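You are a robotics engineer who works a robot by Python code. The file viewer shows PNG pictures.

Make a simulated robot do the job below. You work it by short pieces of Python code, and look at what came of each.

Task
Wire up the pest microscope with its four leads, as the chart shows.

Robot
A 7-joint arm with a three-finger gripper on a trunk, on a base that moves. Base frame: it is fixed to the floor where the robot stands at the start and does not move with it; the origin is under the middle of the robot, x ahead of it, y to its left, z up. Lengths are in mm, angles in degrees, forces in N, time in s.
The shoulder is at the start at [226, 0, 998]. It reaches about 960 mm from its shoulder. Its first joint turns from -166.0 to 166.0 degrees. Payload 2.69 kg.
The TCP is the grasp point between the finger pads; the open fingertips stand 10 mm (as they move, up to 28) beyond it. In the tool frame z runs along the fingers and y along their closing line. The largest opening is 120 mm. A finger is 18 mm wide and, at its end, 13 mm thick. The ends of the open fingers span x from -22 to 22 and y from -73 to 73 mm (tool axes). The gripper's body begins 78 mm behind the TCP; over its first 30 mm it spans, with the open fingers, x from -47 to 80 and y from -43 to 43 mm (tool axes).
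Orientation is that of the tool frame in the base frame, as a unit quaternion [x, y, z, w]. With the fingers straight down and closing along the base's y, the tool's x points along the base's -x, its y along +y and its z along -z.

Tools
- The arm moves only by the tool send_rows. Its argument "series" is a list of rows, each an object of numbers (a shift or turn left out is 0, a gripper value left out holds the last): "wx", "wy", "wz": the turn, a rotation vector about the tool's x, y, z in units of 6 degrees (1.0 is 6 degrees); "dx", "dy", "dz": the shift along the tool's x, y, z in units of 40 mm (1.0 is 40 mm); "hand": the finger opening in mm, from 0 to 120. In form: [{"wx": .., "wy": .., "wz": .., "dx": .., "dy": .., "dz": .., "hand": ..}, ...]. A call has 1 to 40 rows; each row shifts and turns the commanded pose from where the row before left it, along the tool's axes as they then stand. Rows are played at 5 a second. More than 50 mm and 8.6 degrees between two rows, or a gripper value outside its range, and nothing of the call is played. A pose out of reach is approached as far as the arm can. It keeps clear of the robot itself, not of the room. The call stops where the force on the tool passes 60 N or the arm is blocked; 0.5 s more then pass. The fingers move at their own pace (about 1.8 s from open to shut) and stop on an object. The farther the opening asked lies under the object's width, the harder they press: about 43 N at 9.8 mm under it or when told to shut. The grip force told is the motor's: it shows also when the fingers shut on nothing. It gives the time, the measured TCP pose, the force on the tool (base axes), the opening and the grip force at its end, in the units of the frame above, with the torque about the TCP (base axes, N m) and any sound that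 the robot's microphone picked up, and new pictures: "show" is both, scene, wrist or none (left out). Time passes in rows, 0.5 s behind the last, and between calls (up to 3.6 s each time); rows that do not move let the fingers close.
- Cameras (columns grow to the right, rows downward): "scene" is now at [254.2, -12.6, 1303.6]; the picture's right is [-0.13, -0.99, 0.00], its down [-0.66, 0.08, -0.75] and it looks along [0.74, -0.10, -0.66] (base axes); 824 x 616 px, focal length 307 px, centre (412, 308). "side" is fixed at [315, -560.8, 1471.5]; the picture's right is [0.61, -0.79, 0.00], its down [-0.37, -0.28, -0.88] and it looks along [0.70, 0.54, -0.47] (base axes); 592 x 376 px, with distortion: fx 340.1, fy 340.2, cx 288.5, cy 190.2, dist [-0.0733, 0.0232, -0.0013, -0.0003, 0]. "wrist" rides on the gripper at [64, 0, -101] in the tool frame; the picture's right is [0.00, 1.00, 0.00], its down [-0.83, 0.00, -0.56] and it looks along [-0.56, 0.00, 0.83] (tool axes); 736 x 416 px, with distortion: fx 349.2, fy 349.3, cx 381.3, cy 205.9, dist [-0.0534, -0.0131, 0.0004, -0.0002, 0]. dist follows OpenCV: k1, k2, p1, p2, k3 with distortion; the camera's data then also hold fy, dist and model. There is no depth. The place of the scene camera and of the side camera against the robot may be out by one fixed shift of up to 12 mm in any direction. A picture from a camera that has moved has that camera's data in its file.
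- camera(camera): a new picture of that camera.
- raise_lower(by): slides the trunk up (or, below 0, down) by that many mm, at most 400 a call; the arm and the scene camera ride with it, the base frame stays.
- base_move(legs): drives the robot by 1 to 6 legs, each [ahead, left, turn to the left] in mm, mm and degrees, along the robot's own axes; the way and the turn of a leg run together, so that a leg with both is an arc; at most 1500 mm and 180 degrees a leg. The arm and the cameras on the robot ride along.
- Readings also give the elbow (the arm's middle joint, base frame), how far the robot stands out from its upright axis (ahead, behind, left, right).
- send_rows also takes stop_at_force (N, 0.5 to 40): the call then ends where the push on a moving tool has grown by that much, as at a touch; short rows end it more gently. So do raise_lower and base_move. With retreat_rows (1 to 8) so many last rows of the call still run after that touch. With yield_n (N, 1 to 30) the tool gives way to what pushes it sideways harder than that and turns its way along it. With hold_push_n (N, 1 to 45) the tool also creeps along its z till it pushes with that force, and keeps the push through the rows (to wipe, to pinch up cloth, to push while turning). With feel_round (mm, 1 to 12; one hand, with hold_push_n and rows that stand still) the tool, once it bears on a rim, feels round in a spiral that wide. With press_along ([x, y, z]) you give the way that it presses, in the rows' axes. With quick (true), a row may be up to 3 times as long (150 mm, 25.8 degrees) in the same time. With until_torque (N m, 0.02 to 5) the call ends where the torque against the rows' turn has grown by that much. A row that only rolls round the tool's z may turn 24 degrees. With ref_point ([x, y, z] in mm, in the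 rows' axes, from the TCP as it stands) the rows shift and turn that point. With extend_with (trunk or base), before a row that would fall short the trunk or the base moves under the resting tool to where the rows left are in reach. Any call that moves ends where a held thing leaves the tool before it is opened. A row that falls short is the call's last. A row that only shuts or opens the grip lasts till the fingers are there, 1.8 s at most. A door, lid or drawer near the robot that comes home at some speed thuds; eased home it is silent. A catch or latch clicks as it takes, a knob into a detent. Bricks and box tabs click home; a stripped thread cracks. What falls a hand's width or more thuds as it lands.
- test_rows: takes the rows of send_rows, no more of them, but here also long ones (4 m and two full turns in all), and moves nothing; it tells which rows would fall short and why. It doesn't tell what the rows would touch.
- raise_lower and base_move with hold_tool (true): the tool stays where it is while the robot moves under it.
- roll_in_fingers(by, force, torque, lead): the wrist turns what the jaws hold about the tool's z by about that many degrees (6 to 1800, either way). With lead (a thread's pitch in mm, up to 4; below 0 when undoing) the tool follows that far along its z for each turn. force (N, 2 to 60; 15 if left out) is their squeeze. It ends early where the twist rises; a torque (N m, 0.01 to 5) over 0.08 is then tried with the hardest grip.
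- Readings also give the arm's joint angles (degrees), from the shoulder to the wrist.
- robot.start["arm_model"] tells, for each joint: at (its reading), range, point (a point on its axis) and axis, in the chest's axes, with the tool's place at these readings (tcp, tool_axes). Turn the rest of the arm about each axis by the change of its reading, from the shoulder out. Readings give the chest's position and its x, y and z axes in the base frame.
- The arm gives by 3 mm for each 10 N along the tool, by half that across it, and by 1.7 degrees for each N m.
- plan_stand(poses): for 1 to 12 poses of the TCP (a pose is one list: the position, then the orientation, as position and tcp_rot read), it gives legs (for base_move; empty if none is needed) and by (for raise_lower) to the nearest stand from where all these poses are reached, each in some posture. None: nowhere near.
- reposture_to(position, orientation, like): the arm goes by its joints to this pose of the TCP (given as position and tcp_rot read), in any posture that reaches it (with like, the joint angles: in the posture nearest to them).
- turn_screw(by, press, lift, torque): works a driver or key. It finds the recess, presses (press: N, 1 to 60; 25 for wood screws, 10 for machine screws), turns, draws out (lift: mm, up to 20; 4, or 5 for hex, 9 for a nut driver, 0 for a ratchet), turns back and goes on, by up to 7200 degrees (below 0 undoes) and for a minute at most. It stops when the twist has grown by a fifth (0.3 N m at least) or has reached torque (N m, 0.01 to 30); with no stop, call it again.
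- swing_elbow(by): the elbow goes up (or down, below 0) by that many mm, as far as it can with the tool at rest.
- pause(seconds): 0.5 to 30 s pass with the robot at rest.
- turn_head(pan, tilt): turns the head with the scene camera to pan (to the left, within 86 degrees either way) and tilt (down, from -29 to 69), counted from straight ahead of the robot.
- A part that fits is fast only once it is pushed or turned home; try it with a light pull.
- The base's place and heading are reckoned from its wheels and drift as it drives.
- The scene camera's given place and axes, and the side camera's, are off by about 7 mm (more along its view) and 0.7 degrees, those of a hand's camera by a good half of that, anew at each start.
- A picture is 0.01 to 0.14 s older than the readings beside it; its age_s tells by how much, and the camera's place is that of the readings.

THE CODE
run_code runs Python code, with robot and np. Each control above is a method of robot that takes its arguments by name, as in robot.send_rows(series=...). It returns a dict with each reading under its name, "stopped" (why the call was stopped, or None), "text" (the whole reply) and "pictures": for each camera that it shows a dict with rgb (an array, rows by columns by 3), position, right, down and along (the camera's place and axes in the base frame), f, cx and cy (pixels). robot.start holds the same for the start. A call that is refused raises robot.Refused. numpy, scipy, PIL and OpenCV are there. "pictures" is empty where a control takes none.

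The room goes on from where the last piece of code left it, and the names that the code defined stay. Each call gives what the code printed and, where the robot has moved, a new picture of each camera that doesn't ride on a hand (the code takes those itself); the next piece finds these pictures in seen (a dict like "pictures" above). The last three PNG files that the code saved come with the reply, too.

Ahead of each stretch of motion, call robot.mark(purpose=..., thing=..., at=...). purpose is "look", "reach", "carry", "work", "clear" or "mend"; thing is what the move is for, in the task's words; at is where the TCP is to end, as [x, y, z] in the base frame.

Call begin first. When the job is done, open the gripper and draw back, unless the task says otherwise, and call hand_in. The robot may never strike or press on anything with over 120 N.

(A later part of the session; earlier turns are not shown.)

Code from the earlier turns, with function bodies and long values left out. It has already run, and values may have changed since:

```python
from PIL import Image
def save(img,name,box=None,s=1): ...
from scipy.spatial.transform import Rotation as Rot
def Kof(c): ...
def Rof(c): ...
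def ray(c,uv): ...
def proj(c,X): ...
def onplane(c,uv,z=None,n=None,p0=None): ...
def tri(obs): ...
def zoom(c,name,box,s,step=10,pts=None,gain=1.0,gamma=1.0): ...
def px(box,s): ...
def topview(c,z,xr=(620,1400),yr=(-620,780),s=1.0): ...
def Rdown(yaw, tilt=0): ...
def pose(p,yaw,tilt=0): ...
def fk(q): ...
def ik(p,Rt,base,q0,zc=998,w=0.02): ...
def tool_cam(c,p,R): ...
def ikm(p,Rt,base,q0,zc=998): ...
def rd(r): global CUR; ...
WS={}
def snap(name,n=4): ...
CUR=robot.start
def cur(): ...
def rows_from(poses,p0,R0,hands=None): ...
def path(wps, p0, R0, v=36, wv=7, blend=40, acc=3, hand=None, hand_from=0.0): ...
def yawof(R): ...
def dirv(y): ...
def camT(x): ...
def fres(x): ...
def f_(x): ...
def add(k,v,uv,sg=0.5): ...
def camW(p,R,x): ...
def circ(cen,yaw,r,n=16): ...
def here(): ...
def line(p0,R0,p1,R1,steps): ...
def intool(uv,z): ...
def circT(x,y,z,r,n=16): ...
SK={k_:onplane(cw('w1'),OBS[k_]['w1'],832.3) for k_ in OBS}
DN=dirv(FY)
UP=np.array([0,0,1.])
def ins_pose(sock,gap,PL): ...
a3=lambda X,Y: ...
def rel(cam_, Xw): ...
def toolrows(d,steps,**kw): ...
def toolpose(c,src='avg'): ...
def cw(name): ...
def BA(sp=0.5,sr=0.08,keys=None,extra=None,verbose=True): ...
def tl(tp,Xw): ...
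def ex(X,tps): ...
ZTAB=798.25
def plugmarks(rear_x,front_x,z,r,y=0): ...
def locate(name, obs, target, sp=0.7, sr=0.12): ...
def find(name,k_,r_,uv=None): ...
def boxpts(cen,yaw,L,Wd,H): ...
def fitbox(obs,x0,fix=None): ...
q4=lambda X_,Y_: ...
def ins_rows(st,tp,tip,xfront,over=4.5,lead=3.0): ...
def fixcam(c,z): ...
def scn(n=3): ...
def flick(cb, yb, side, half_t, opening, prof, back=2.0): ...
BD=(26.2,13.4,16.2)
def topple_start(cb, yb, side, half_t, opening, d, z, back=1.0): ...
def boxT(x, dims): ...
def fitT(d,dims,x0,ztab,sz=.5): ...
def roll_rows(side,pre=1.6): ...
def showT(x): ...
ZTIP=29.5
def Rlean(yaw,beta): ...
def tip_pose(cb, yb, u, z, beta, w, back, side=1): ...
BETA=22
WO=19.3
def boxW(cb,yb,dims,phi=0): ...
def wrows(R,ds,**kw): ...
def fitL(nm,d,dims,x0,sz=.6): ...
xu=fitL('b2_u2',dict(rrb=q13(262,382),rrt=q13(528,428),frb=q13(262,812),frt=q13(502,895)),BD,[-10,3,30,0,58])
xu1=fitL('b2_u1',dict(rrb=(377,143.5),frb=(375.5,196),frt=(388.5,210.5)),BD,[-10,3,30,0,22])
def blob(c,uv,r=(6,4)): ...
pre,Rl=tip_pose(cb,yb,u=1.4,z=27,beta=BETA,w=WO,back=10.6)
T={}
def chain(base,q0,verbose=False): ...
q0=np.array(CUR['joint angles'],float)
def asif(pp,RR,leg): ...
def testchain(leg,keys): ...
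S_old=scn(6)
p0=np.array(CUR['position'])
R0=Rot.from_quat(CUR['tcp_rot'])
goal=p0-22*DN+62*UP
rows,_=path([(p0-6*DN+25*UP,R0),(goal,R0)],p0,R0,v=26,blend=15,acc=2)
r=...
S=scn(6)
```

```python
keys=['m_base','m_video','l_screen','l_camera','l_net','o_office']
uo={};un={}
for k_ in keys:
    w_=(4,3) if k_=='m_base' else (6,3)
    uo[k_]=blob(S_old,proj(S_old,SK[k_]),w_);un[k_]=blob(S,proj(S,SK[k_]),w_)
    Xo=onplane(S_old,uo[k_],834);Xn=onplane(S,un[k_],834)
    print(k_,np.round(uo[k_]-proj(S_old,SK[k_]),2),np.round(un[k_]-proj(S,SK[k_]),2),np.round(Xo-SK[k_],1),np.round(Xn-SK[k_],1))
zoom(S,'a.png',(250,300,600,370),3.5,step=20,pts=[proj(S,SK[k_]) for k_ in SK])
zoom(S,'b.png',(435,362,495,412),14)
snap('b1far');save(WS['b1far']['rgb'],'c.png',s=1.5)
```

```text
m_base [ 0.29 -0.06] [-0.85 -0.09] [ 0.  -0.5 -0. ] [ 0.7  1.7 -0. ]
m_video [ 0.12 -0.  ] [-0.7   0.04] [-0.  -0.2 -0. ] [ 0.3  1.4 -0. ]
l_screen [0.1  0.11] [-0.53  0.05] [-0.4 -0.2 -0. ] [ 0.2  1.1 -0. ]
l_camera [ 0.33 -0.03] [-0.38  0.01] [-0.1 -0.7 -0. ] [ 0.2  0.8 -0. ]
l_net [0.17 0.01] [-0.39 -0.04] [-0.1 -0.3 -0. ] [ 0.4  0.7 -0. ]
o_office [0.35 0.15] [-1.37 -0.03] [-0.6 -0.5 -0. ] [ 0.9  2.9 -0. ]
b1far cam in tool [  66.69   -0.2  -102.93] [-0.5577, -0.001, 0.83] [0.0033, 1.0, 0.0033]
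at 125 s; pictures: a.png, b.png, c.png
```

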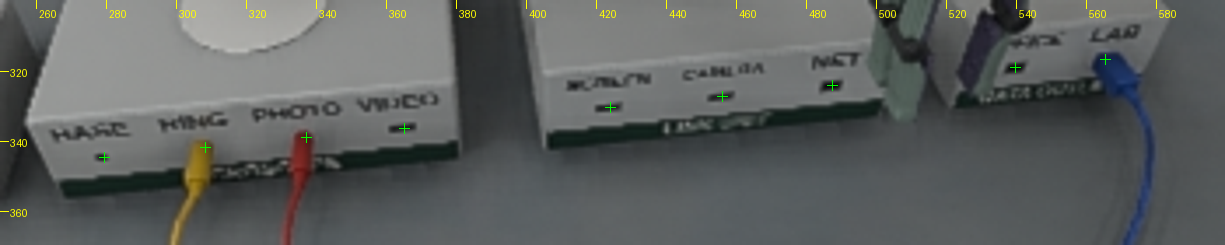

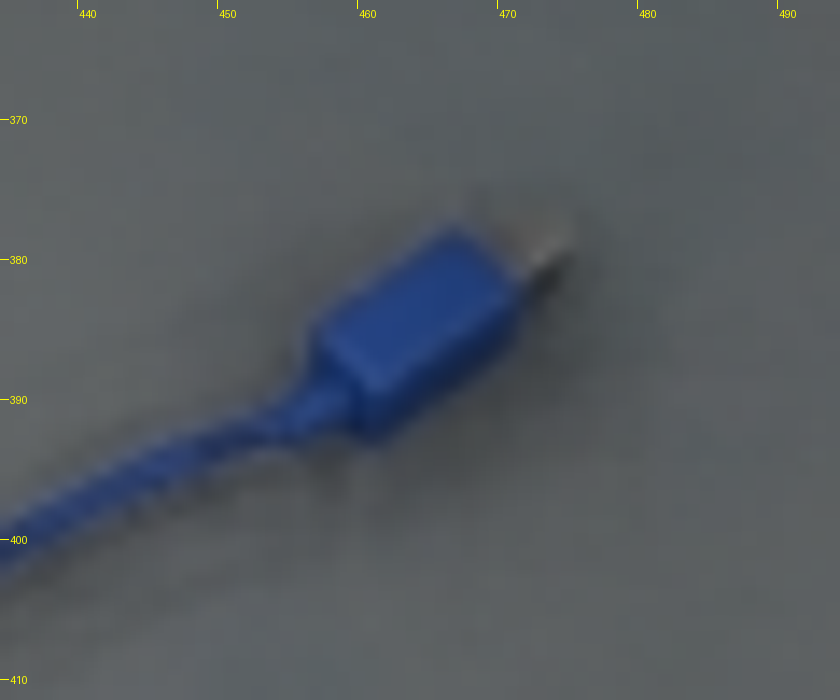

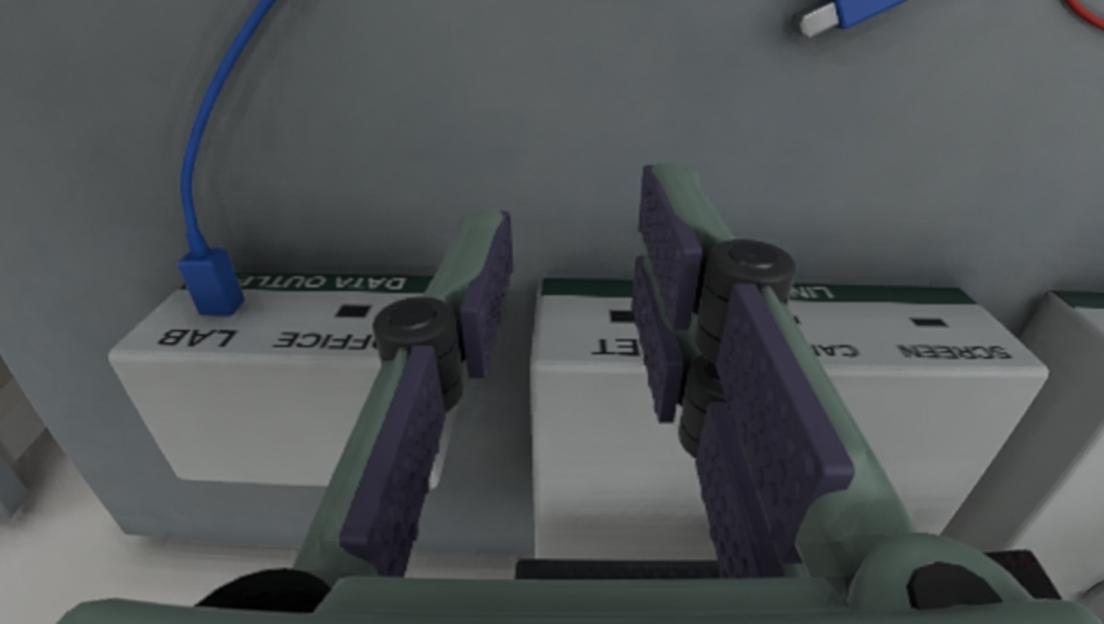

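```python
c=cw('b1far')
for k_,w_ in (('o_office',(15,7)),('l_screen',(15,6))):
    u=find('b1far',k_,w_);print(onplane(c,u,834)-SK[k_])
q=px((435,362),14)
d=dict(flt=q(458,222),frt=q(525,283),rlt=q(308,330),rrt=q(375,393),rrb=q(373,450),frb=q(518,338))
xe=fitbox([(S,d)],[942,-164,-67],fix=BD)
zoom(c,'a.png',(510,0,620,50),9,pts=[proj(c,v) for v in boxW(xe[:2],xe[2],BD).values()])
```

```text
o_office [232.3 205.7] [235.47 207.15]
[ 1.37  1.75 -0.01]
l_screen [616.  213.3] [618.73 214.45]
[ 1.29  2.28 -0.02]
box [ 940.92 -161.12  -67.69] maxres 1.2
at 125 s; pictures: a.png
```

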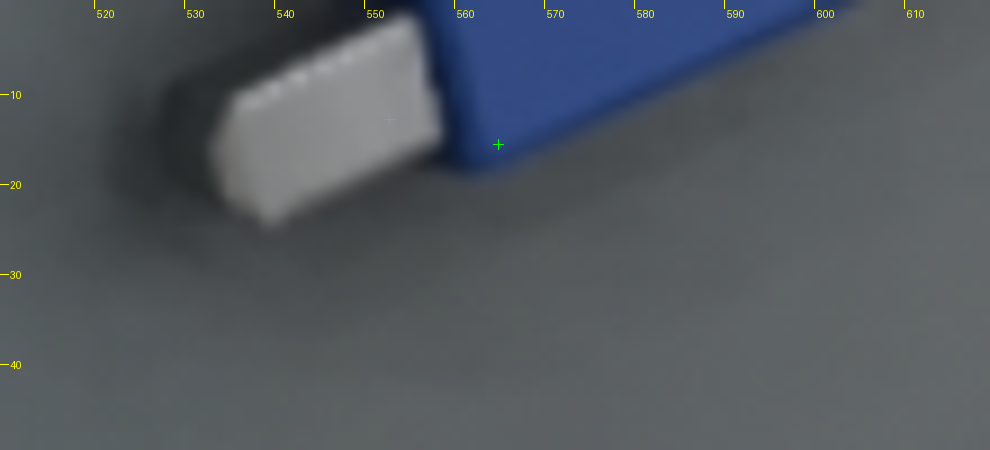

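```python
SHIFT=np.array([0.9,1.8,0]);SK_old={k_:v.copy() for k_,v in SK.items()}
for k_ in SK: SK[k_]=SK_old[k_]+SHIFT
cb=np.array([942.2,-162.2,0]);yb=-67.5
p0=np.array(CUR['position']);R0=Rot.from_quat(CUR['tcp_rot'])
pre,Rl=tip_pose(cb,yb,u=1.4,z=26,beta=BETA,w=WO,back=10.6)
rows,poses=path([(pre+42*UP,Rl),(pre,Rl)],p0,R0,v=34,wv=7.5,blend=25,hand=19.1,hand_from=0.1)
t=robot.test_rows(series=rows);print(len(rows),t['text'])
if 'every row' in t['text']:
    robot.mark(purpose='reach',thing='second plug of the blue lead',at=list(map(float,pre)))
    r=rd(robot.send_rows(series=rows));CMD=(pre,Rl)
    snap('b1a');c=cw('b1a');B=boxW(cb[:2],yb,BD)
    zoom(c,'a.png',(335,75,455,205),8,pts=[proj(c,v) for v in B.values()],gamma=0.75)
    save(c['rgb'],'b.png',s=1.5)
```

```text
13 every row is in reach
{'stopped': None, 'clock': 127.5, 'position': [920.8, -159.7, 848.8], 'tcp_rot': [0.545, 0.816, 0.157, 0.107], 'force': [0.2, 0.0, 0.0], 'moment': [-0.01, 0.0, -0.01], 'grip_width': 19.4, 'gripper_force': 0.1, 'joint angles': [109.6, 91.4, -77.9, 136.6, -79.3, 75.5, -92.9], 'elbow': [492.3, -280.1, 1014.3], 'robot x, y, heading': [405.3, 84.2, -7.9], 'trunk travel left (down, up)': [-574.0, 39.0]}
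b1a cam in tool [  65.76   -0.85 -100.62] [-0.5562, 0.0013, 0.831] [0.0037, 0.9999, 0.001]
at 128 s; pictures: scene, side, a.png, b.png
```

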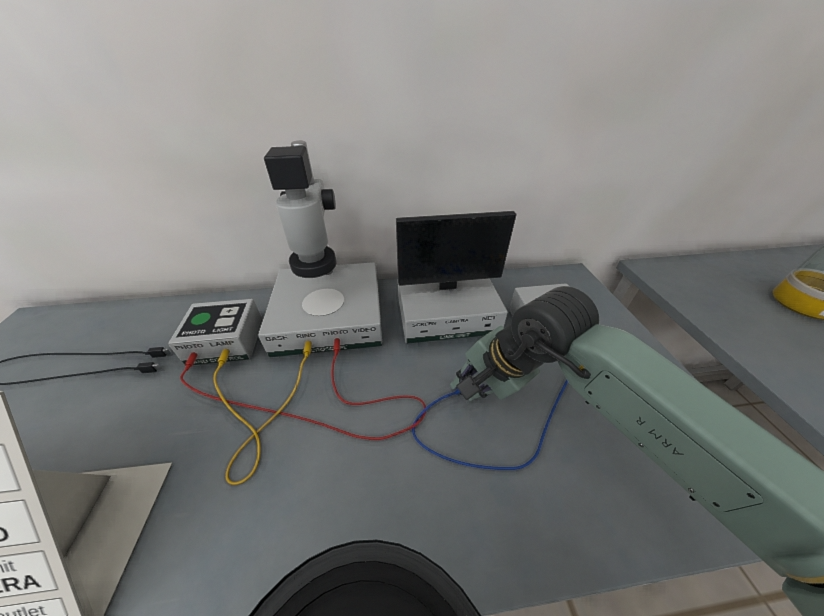

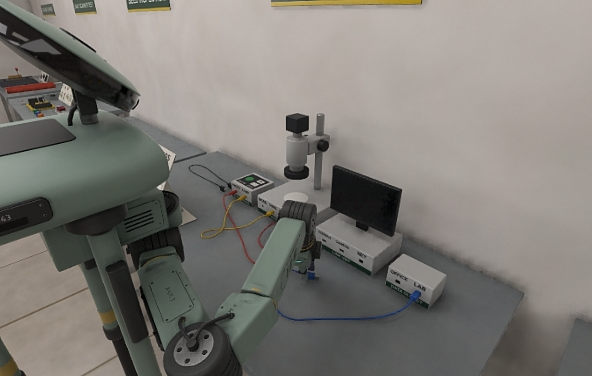

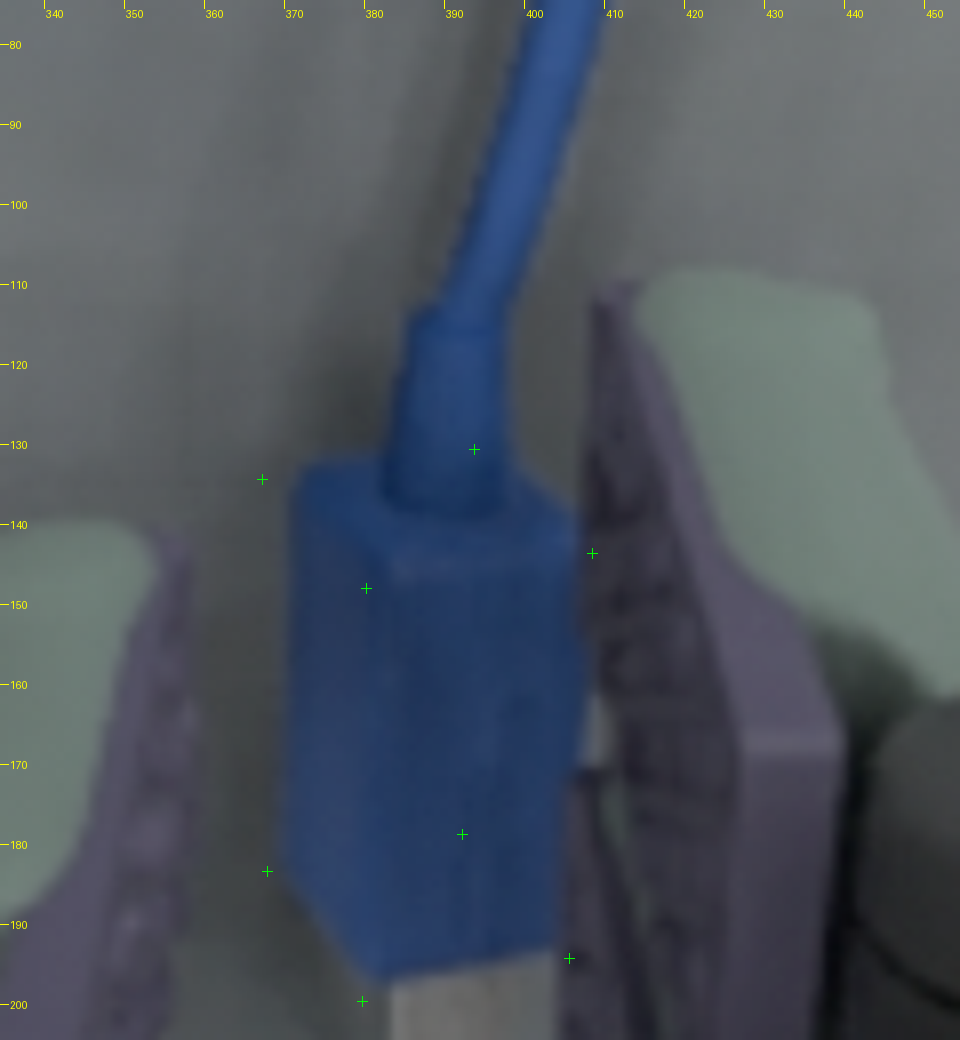

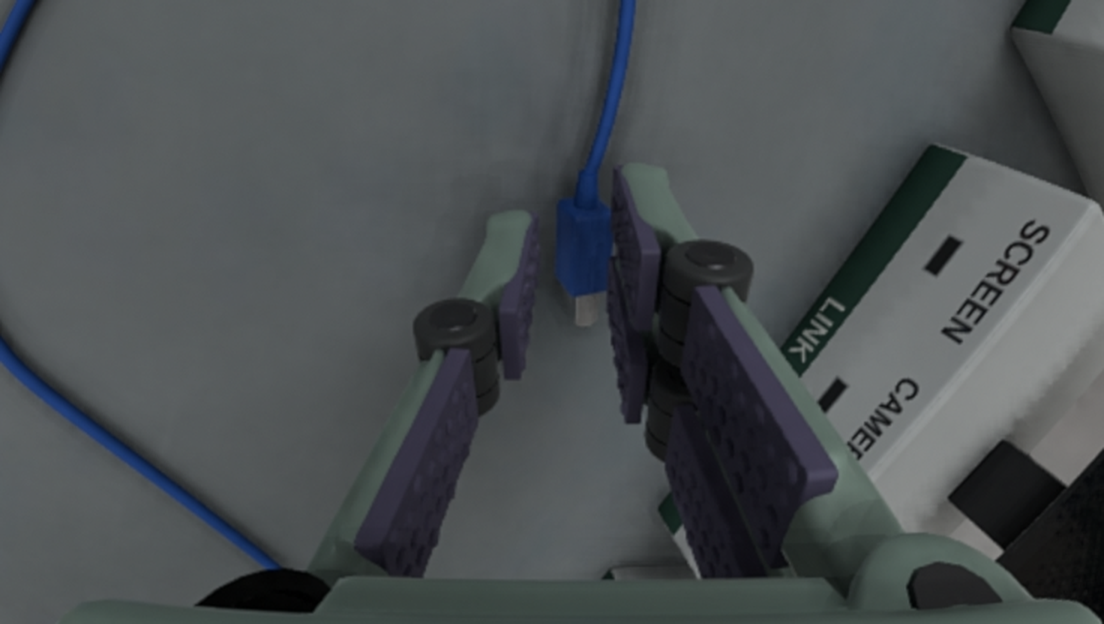

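```python
q=px((335,75),8)
d=dict(rrb=q(288,462),rrt=q(388,575),rlt=q(590,528),flt=q(566,948),frt=q(376,990),frb=q(274,858))
xe=fitbox([(c,d)],[942,-162,-67],fix=BD);xf=fitbox([(c,d)],[942,-162,-67,26,13,16])
pm,Rm=toolpose(WS['b1a']);print(pm,CMD[0],yawof(Rm),np.degrees((CMD[1].inv()*Rm).as_rotvec()))
tipP=pm+Rm.apply([0,WO/2,ZTIP]);cbn=np.r_[xe[:2],0]
print('tip u',(tipP-cbn)@dirv(xe[2]+90),'back',-(tipP-cbn)@dirv(xe[2]),'z',tipP[2]-(828.6-ZTIP))
for nm in WS:
    if nm.startswith('b2'): print(nm,WS[nm]['tcp'],WS[nm]['grip'])
```

```text
box [ 942.46 -161.19  -68.36] maxres 2.1
box [ 942.34 -161.3   -68.14   26.48   12.2    16.03] maxres 1.2
[ 920.3  -159.68  848.42] [ 920.96 -159.52  848.84] -67.55423809402971 [ 0.14 -0.2  -0.02]
tip u -0.10976478514401168 back 9.770338062385159 z 25.53774088108878
b2_pre [ 926.7 -251.8  877.7] 38.3
b2_low [ 927.6 -254.5  834.8] 38.3
b2_fl [ 910.4 -277.6  849. ] 38.3
b2_t0 [ 917.3 -273.8  843.9] 38.3
b2_t1 [ 924.7 -261.2  838. ] 38.3
b2_t2 [ 918.3 -269.9  843.4] 38.3
b2_t3 [ 922.  -265.5  843.6] 38.3
b2_t4 [ 923.7 -263.   842.3] 38.3
b2_t5 [ 918.5 -268.8  844.4] 38.3
b2_t6 [ 926.9 -258.   831.7] 38.3
b2_t7 [ 915.5 -273.9  844.1] 38.3
b2_t8 [ 919.5 -266.4  844.2] 38.3
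b2_t9 [ 922.6 -262.7  843.5] 38.3
b2_t10 [ 924.6 -263.6  838.6] 38.3
b2_u0 [ 907.4 -266.9  844.7] 19.3
b2_u1 [ 907.8 -266.6  838.3] 19.3
b2_u2 [ 913.6 -258.2  837.5] 19.5
b2_u3 [ 915.2 -256.4  837. ] 20.1
b2_u4 [ 916.5 -255.9  837.5] 17.5
b2_u5 [ 918.8 -253.5  832.9] 16.0
b2_grip [ 918.8 -253.6  832.9] 16.0
b2_ins0 [ 984.3 -433.5  859.2] 16.0
b2_ins1 [1007.5 -437.9  859.3] 16.0
b2pull [1007.1 -437.7  858.8] 16.0
at 128 s; pictures: none, as the robot has not moved
```

```python
yb=-68.2;cb=cbn
g,Rl2=tip_pose(cb,yb,u=1.3,z=21.5,beta=BETA,w=WO,back=10.6)
p0=pm+0.4*(CMD[0]-pm)*np.array([1,1,0]);p0[2]=CMD[0][2]
rows=rows_from(line(p0,Rl,g,Rl2,[1,1]),p0,Rl);Rl=Rl2;lat=dirv(yb+90)
rows+=wrows(Rl,[-k*UP for k in(1.8,1.4,1,1,1,1,1,1)])
robot.mark(purpose='reach',thing='second plug of the blue lead',at=[float(g[0]),float(g[1]),float(g[2]-6)])
r=rd(robot.send_rows(series=rows,stop_at_force=3))
snap('b1b')
a=zoom(WS['b1b'],None,(335,105,435,225),6,gamma=.75);b=zoom(WS['b2_u1'],None,(335,105,435,225),6,gamma=.75)
im=Image.new('RGB',(1200,720));im.paste(a,(0,0));im.paste(b,(600,0));im.save('a.png')
```

```text
{'stopped': "stopped in row 10: the force on the tool changed by as much as was asked; the commanded pose now lies on the row's line, as far along as the tool got", 'clock': 130.0, 'position': [921.1, -156.5, 837.3], 'tcp_rot': [0.548, 0.814, 0.157, 0.107], 'force': [-0.1, -0.1, -0.1], 'moment': [0.0, 0.05, 0.02], 'grip_width': 19.4, 'gripper_force': 0.0, 'joint angles': [109.8, 90.8, -79.5, 137.5, -81.2, 74.6, -91.9], 'elbow': [493.4, -279.3, 1012.2], 'robot x, y, heading': [405.3, 84.1, -7.9], 'trunk travel left (down, up)': [-576.0, 37.0]}
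   > stopped in row 10: the force on the tool changed by as much as was asked; the commanded pose now lies on the row's line, as far along as the tool got
b1b cam in tool [  66.08   -1.58 -102.43] [-0.557, 0.003, 0.8305] [0.0039, 0.9999, -0.0011]
at 130 s; pictures: scene, side, a.png
```

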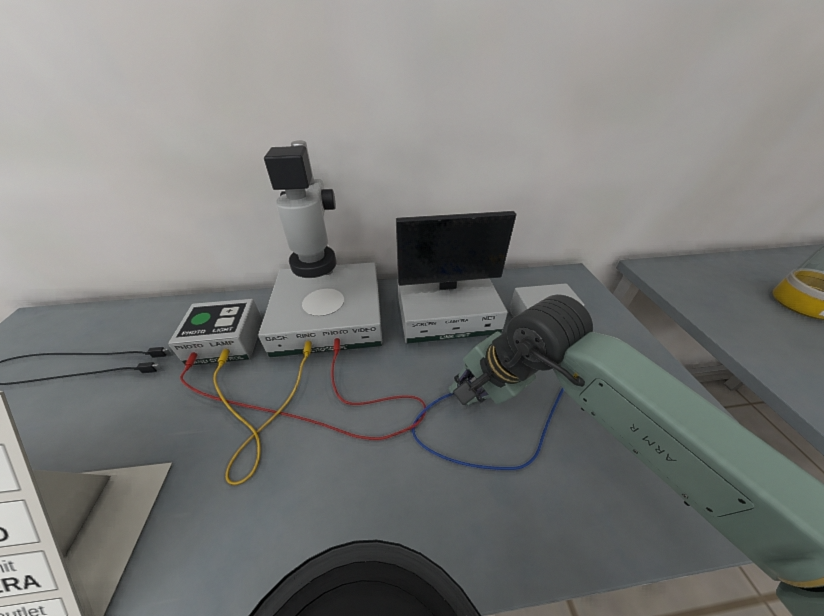

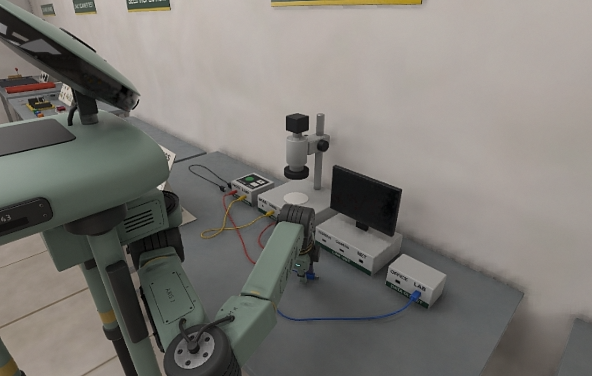

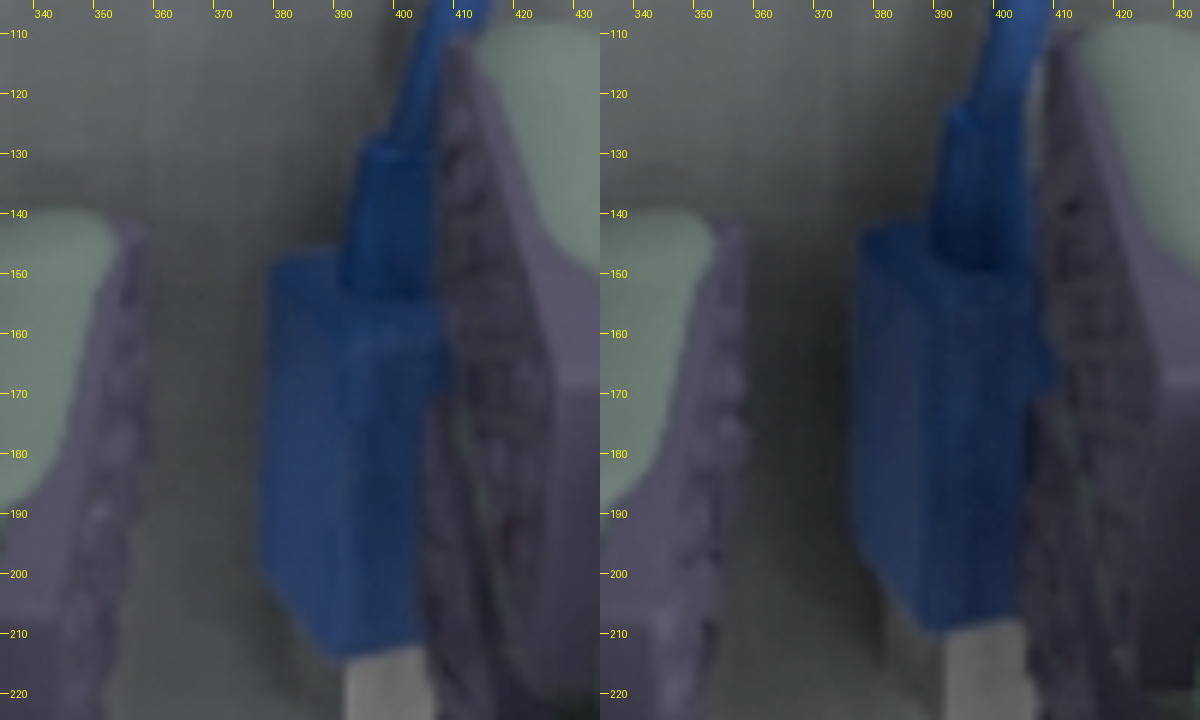

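```python
pc=np.array(CUR['position'])
robot.mark(purpose='work',thing='second plug of the blue lead (roll it flat between the fingers)',at=list(map(float,pc+17*lat-5*UP)))
r=rd(robot.send_rows(series=wrows(Rl,[-2*UP,2.2*lat,3.1*lat,2.6*lat-.1*UP,2.1*lat-.4*UP,1.4*lat-.5*UP,1.2*lat-.6*UP]),stop_at_force=25))
snap('b1c')
def side2(n1,n2,box=(335,105,435,225),s=6,f='a.png'):
    a=zoom(WS[n1],None,box,s,gamma=.75);b=zoom(WS[n2],None,box,s,gamma=.75)
    im=Image.new('RGB',(2*a.width,a.height));im.paste(a,(0,0));im.paste(b,(a.width,0));im.save(f)
side2('b1c','b2_u2')
```

```text
{'stopped': None, 'clock': 131.8, 'position': [932.8, -153.2, 836.7], 'tcp_rot': [0.546, 0.815, 0.16, 0.111], 'force': [1.5, 2.0, 8.8], 'moment': [0.04, -0.21, 0.0], 'grip_width': 19.4, 'gripper_force': 2.3, 'joint angles': [107.6, 90.9, -80.0, 136.7, -82.1, 73.8, -90.7], 'elbow': [506.3, -286.5, 1009.0], 'robot x, y, heading': [405.3, 84.2, -7.9], 'trunk travel left (down, up)': [-576.0, 37.0]}
b1c cam in tool [  65.35   -0.88 -102.84] [-0.5567, -0.0001, 0.8307] [0.003, 1.0, 0.002]
at 132 s; pictures: scene, side, a.png
```

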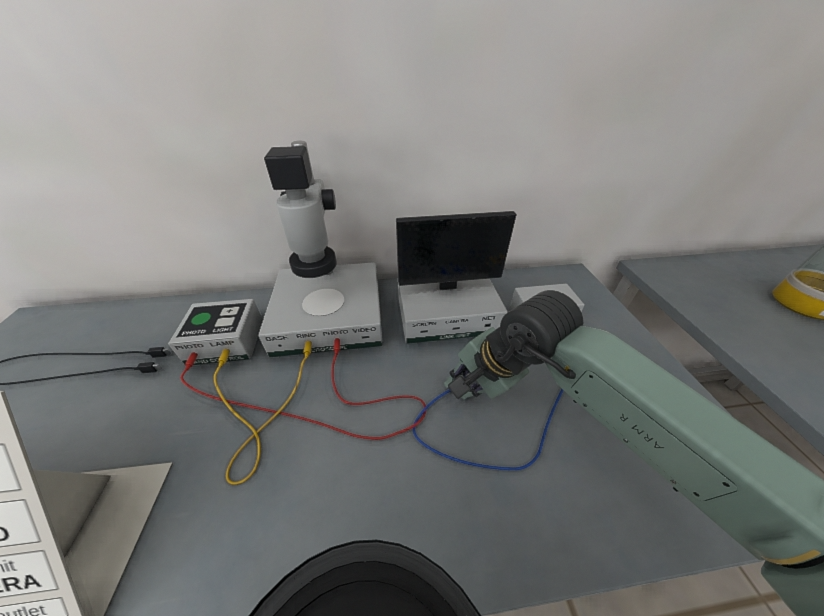

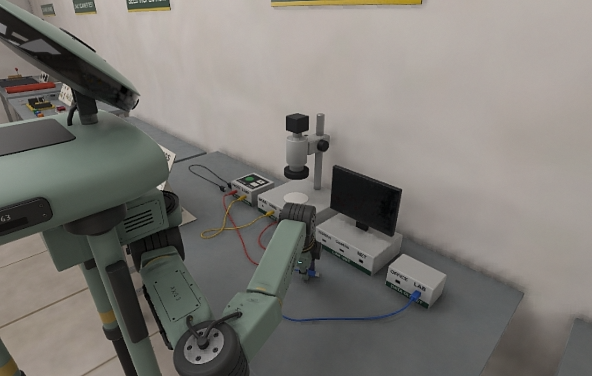

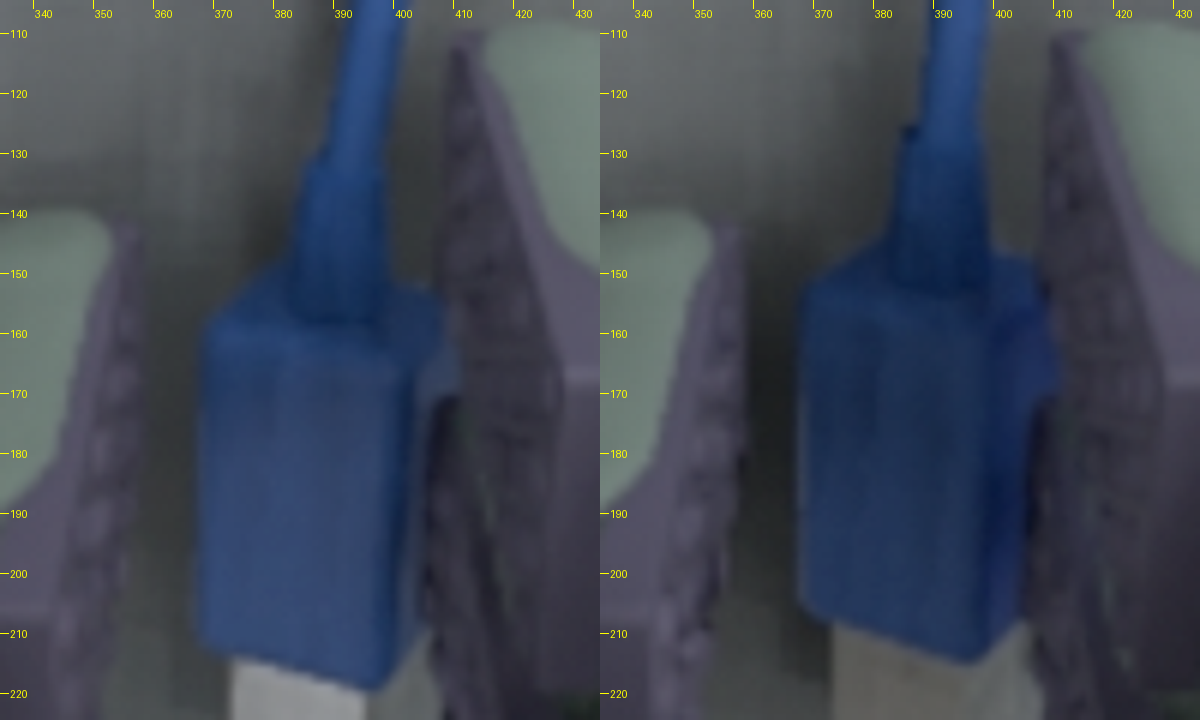

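```python
r=rd(robot.send_rows(series=[dict(dy=1.6/40,hand=16.0),{},{}]))
snap('b1d',2)
if 16.5<r['grip_width']<19.2:
    r=rd(robot.send_rows(series=wrows(Rl,[1.6*lat-.9*UP,1.5*lat-1.1*UP,1.4*lat-1.2*UP])))
    snap('b1e',2)
    side2('b1d','b2_u4',f='b.png');side2('b1e','b2_u5')
```

```text
{'stopped': None, 'clock': 132.5, 'position': [933.8, -153.1, 837.9], 'tcp_rot': [0.55, 0.812, 0.161, 0.11], 'force': [0.7, 1.1, 6.9], 'moment': [-0.01, -0.16, 0.02], 'grip_width': 15.7, 'gripper_force': 2.0, 'joint angles': [107.4, 90.9, -79.9, 136.6, -82.1, 73.7, -90.1], 'elbow': [506.0, -283.5, 1012.1], 'robot x, y, heading': [405.3, 84.1, -7.9], 'trunk travel left (down, up)': [-576.0, 37.0]}
   > mean force: [1.36, 0.24, 6.59]
b1d cam in tool [  66.75   -0.1  -100.81] [-0.5574, 0.0023, 0.8302] [0.0043, 1.0, 0.0001]
at 133 s; pictures: scene, side
```

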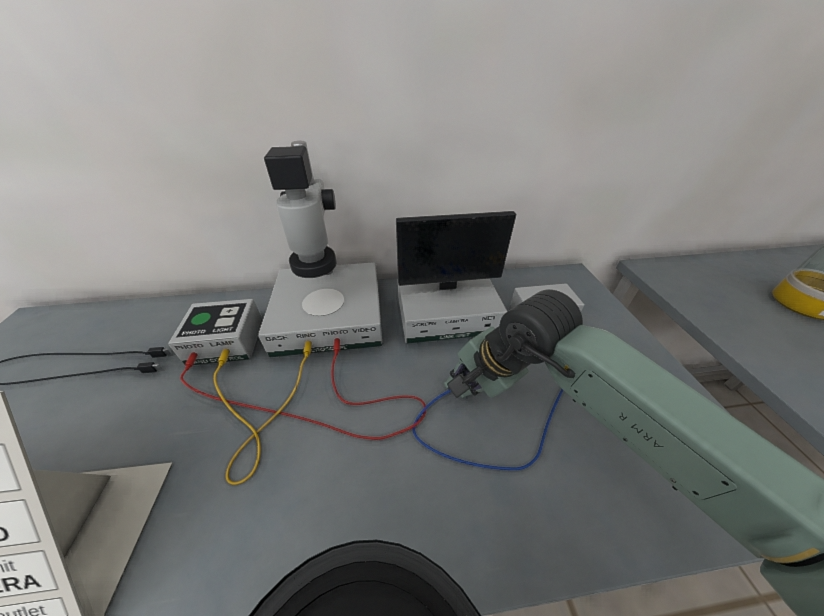

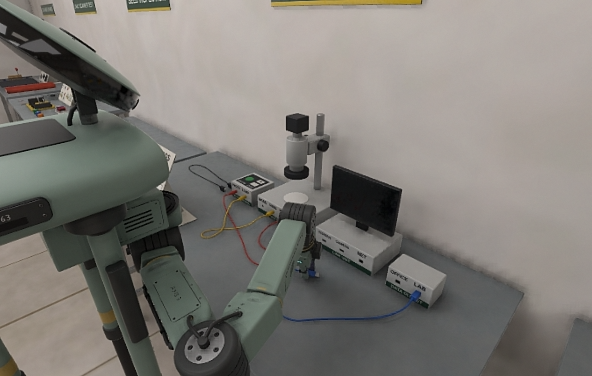

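```python
snap('b1d',4);side2('b1d','b2_u4');side2('b1c','b2_u3',f='b.png')
```

```text
b1d cam in tool [  66.75   -0.1  -100.81] [-0.5574, 0.0023, 0.8302] [0.0043, 1.0, 0.0001]
at 133 s; pictures: a.png, b.png
```

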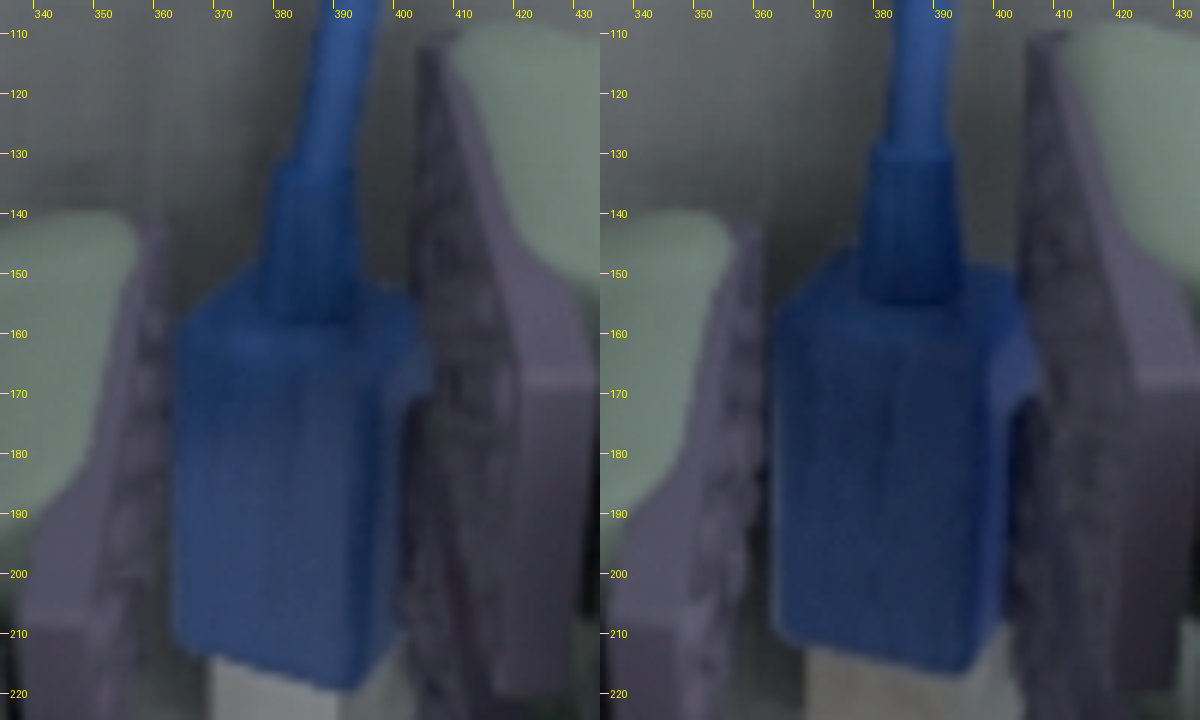

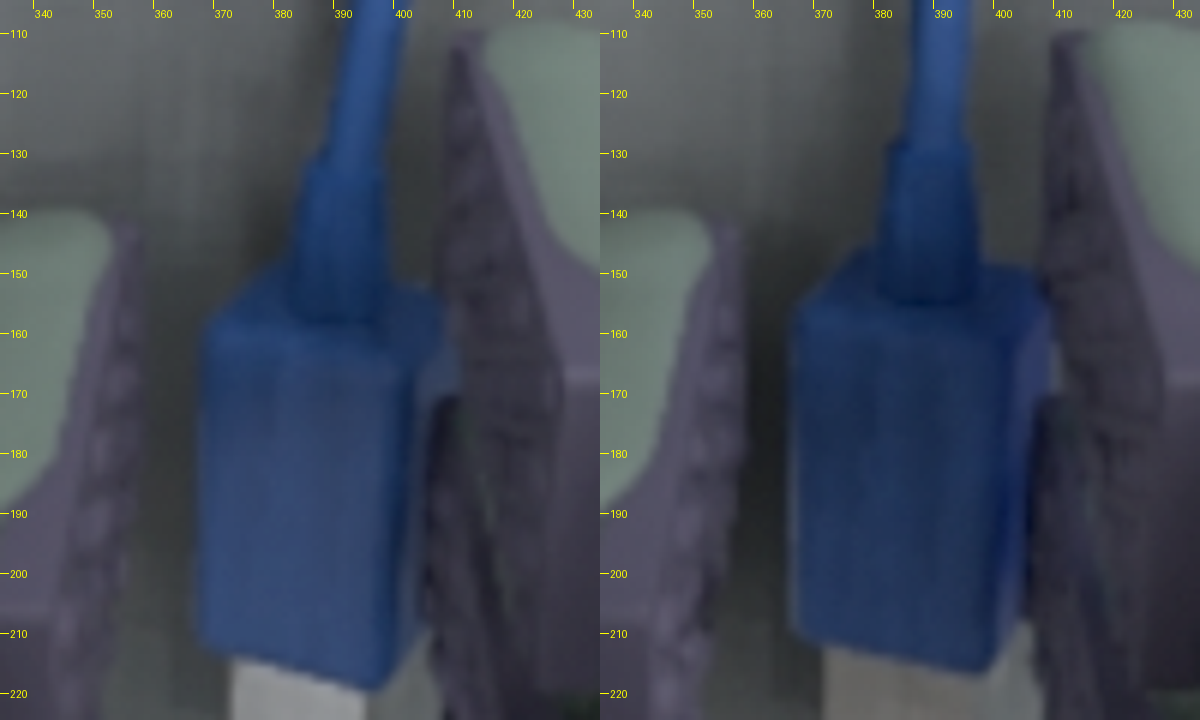

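```python
q6_=px((335,105),6)
for nm in ('b1c','b1d','b2_u4'):
    zoom(WS[nm],nm+'.png',(345,135,425,230),11,gamma=.6)
print(xu,xu1)
```

```text
[-9.76  3.55 32.55  0.1  59.53] [-11.09   6.46  36.83  -1.03  21.97]
at 133 s; pictures: b1c.png, b1d.png, b2_u4.png
```

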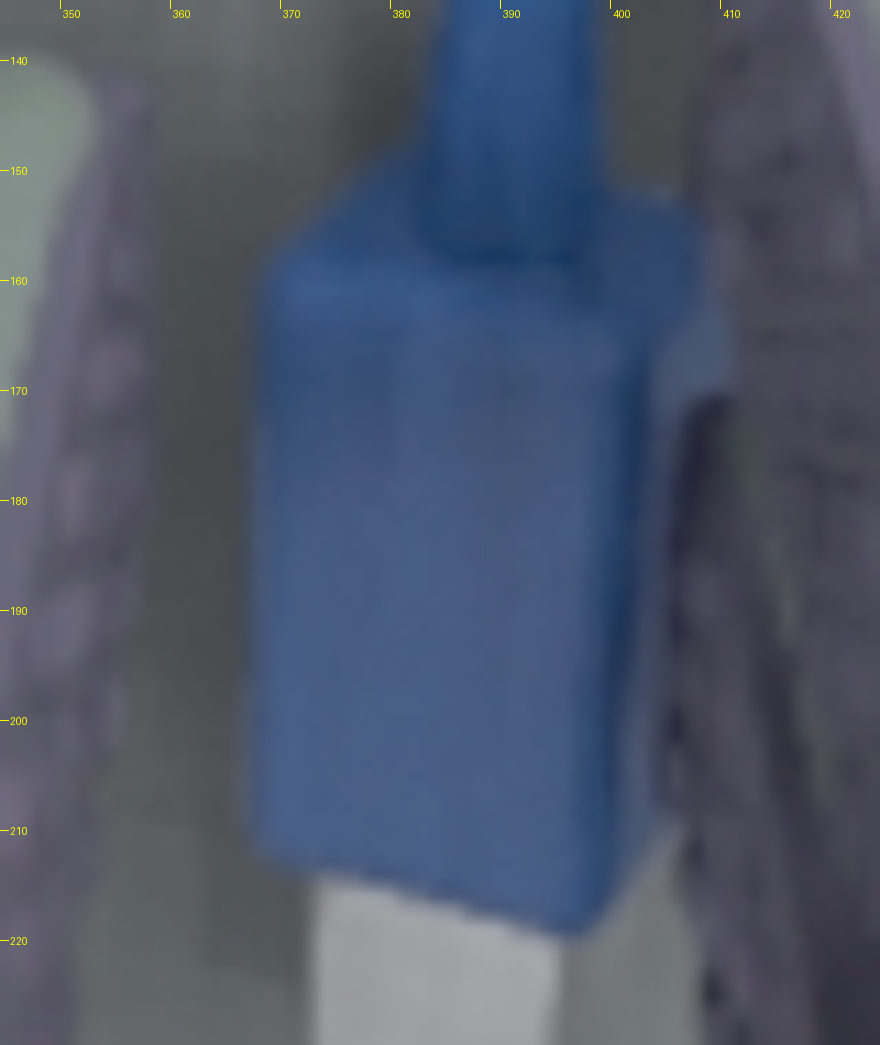

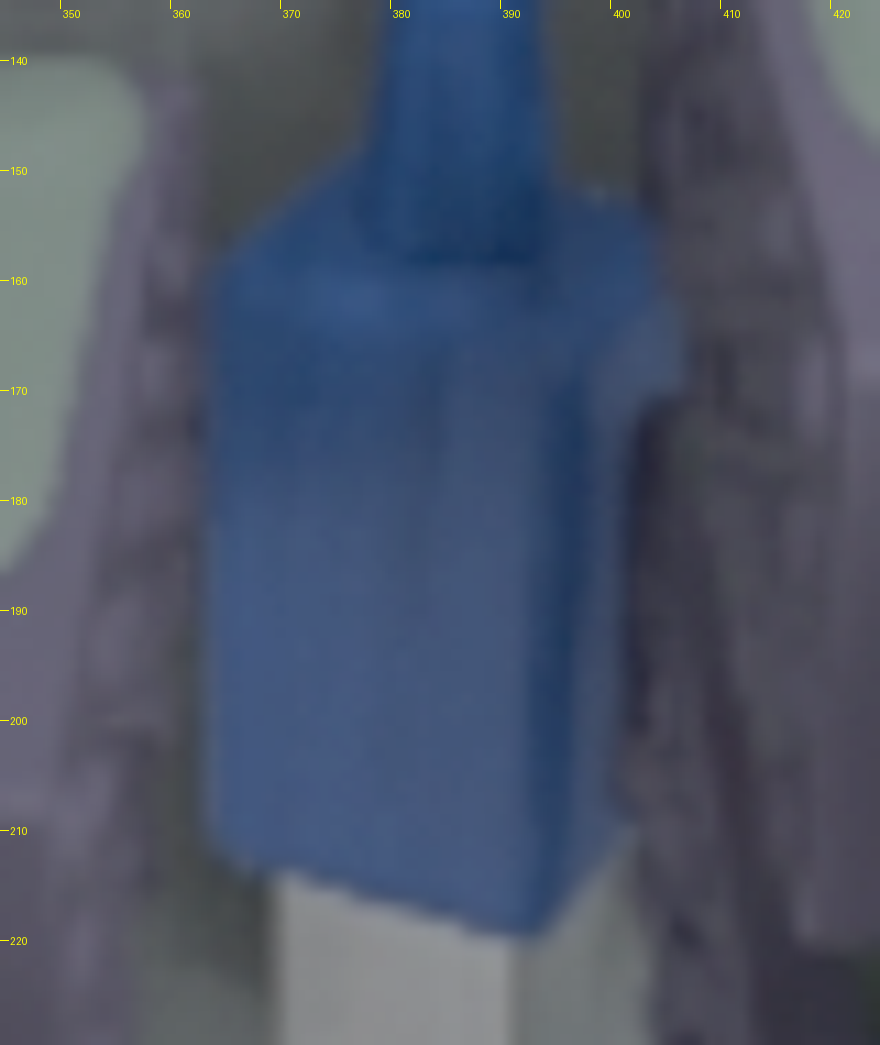

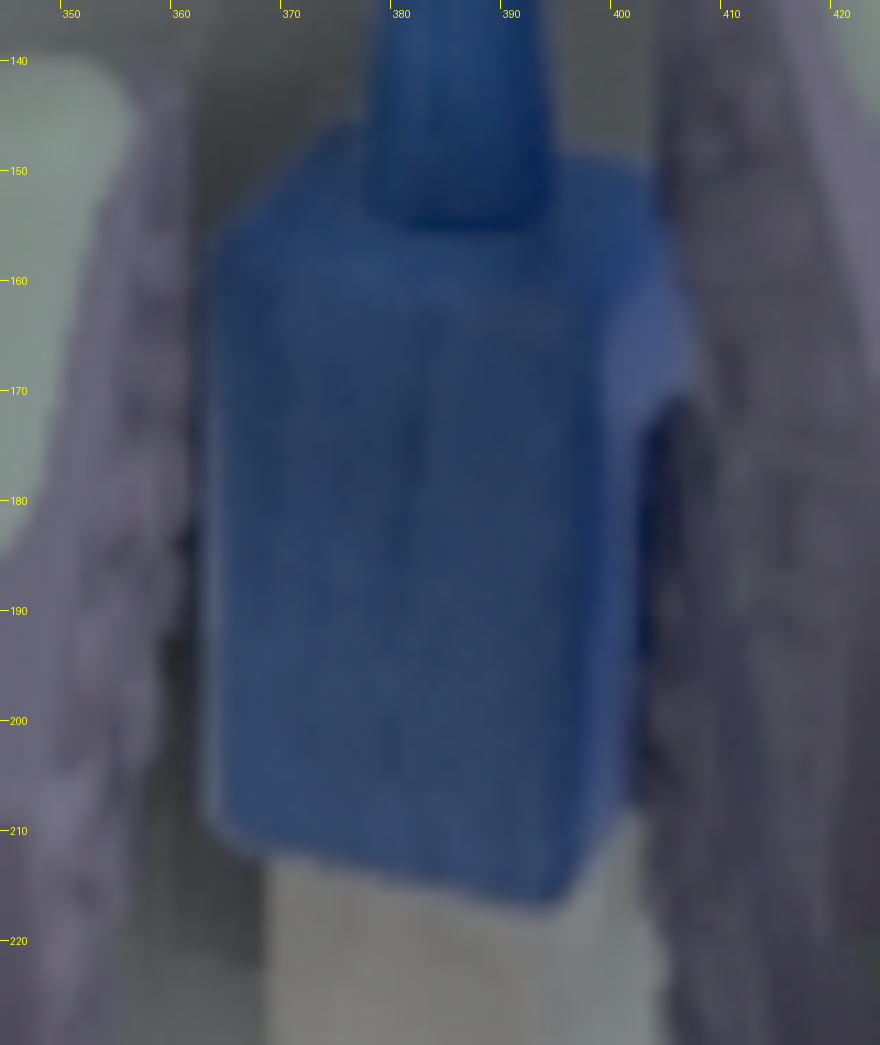

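```python
q=px((345,135),11)
d1=dict(rrb=q(205,268),frb=q(200,862),frt=q(553,948),rrt=q(572,372),rlt=q(680,212),flt=q(650,805))
x1=fitL('b1d',d1,BD,[-13,1,32,0,65])
d2=dict(rrb=q(208,245),frb=q(200,846),frt=q(568,920),rrt=q(590,325),rlt=q(675,165),flt=q(650,790))
x2=fitL('b2_u4',d2,BD,[-11,1,32,0,70])
# fingertip edges
for uv in (q(200,75),q(195,700)): print(intool(uv,29.5))
```

```text
[-12.97   0.83  32.09  -0.83  67.9 ] 2.4
{'lt': [10.9, 35.3], 'rt': [5.8, 22.8], 'lb': [-4.2, 41.3], 'rb': [-9.2, 28.9]}
[-11.26   0.8   31.38  -0.83  71.65] 3.6
{'lt': [10.6, 35.2], 'rt': [6.4, 22.5], 'lb': [-4.8, 40.3], 'rb': [-9.0, 27.6]}
[ 8.43 -8.07 29.5 ]
[-18.57  -8.79  29.5 ]
at 133 s; pictures: none, as the robot has not moved
```

```python
robot.mark(purpose='mend',thing='second plug of the blue lead (roll a little further before the pinch)',at=list(map(float,np.array(CUR['position'])+2.5*lat-1.2*UP)))
rows=wrows(Rl,[-0.9*UP])+wrows(Rl,[0.5*lat-.6*UP],hand=19.1)+wrows(Rl,[0.5*lat-.3*UP])
r=rd(robot.send_rows(series=rows))
snap('b1e');zoom(WS['b1e'],'a.png',(345,135,425,230),11,gamma=.6)
```

```text
{'stopped': None, 'clock': 133.6, 'position': [934.6, -152.0, 833.7], 'tcp_rot': [0.55, 0.813, 0.156, 0.109], 'force': [1.2, 0.1, 1.1], 'moment': [0.02, -0.06, -0.01], 'grip_width': 19.5, 'gripper_force': 0.7, 'joint angles': [106.9, 91.1, -80.5, 136.6, -82.7, 73.8, -89.6], 'elbow': [508.1, -285.6, 1011.3], 'robot x, y, heading': [405.3, 84.1, -7.9], 'trunk travel left (down, up)': [-576.0, 37.0]}
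b1e cam in tool [  64.14   -1.17 -100.58] [-0.5554, 0.002, 0.8315] [0.0037, 1.0, 0.0001]
at 134 s; pictures: scene, side, a.png
```

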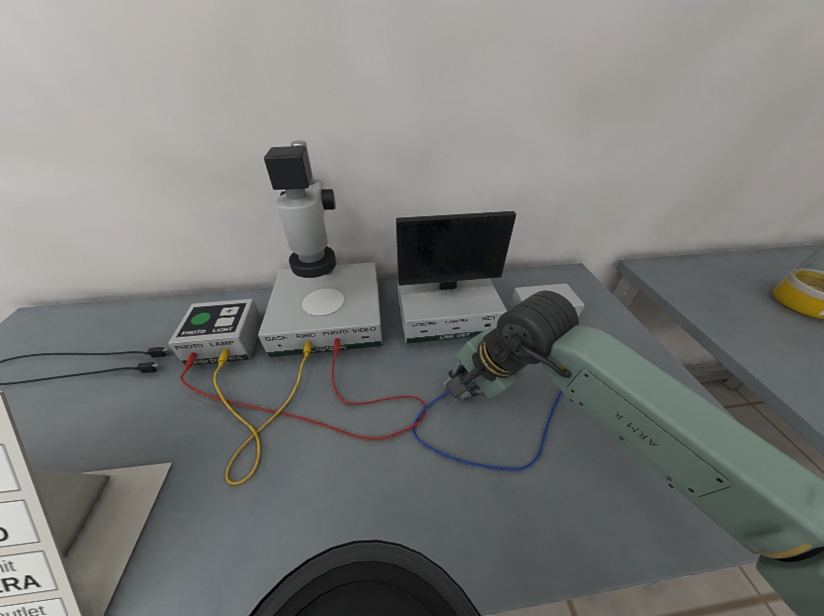

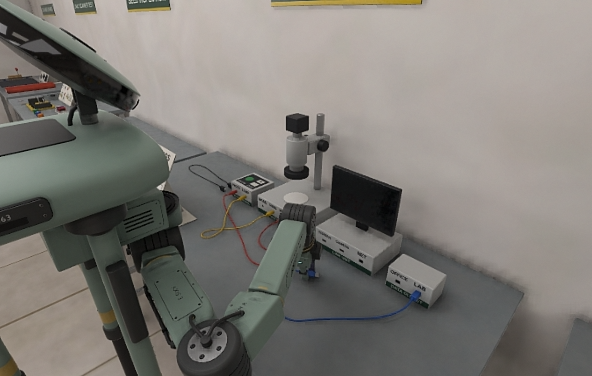

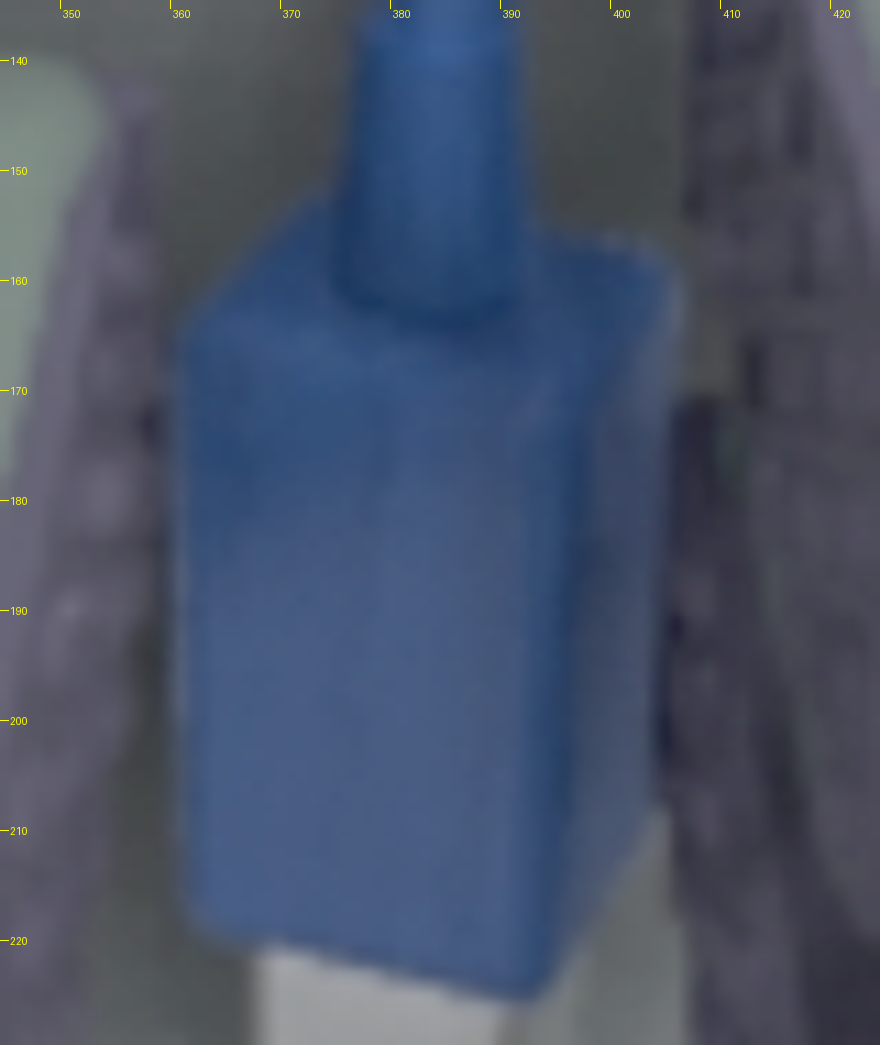

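```python
d1=dict(rrb=q(178,325),frb=q(178,932),frt=q(548,1015),rrt=q(565,410),rlt=q(688,250),flt=q(660,815))
x1=fitL('b1e',d1,BD,[-13,1,32,0,65])
pm,Rm=toolpose(WS['b1e']);print(pm,[ (pm+Rm.apply(v))[2]-ZTAB for v in ([0,9.7,29],[0,-9.7,29],[0,-22.7,29])])
```

```text
[-12.01   0.4   26.83   0.09  69.1 ] 2.1
{'lt': [10.4, 30.2], 'rt': [5.6, 17.7], 'lb': [-4.8, 36.0], 'rb': [-9.6, 23.5]}
[ 934.3  -152.72  833.24] [np.float64(11.705948269418172), np.float64(4.466547584411273), np.float64(-0.38459720451078283)]
at 134 s; pictures: none, as the robot has not moved
```

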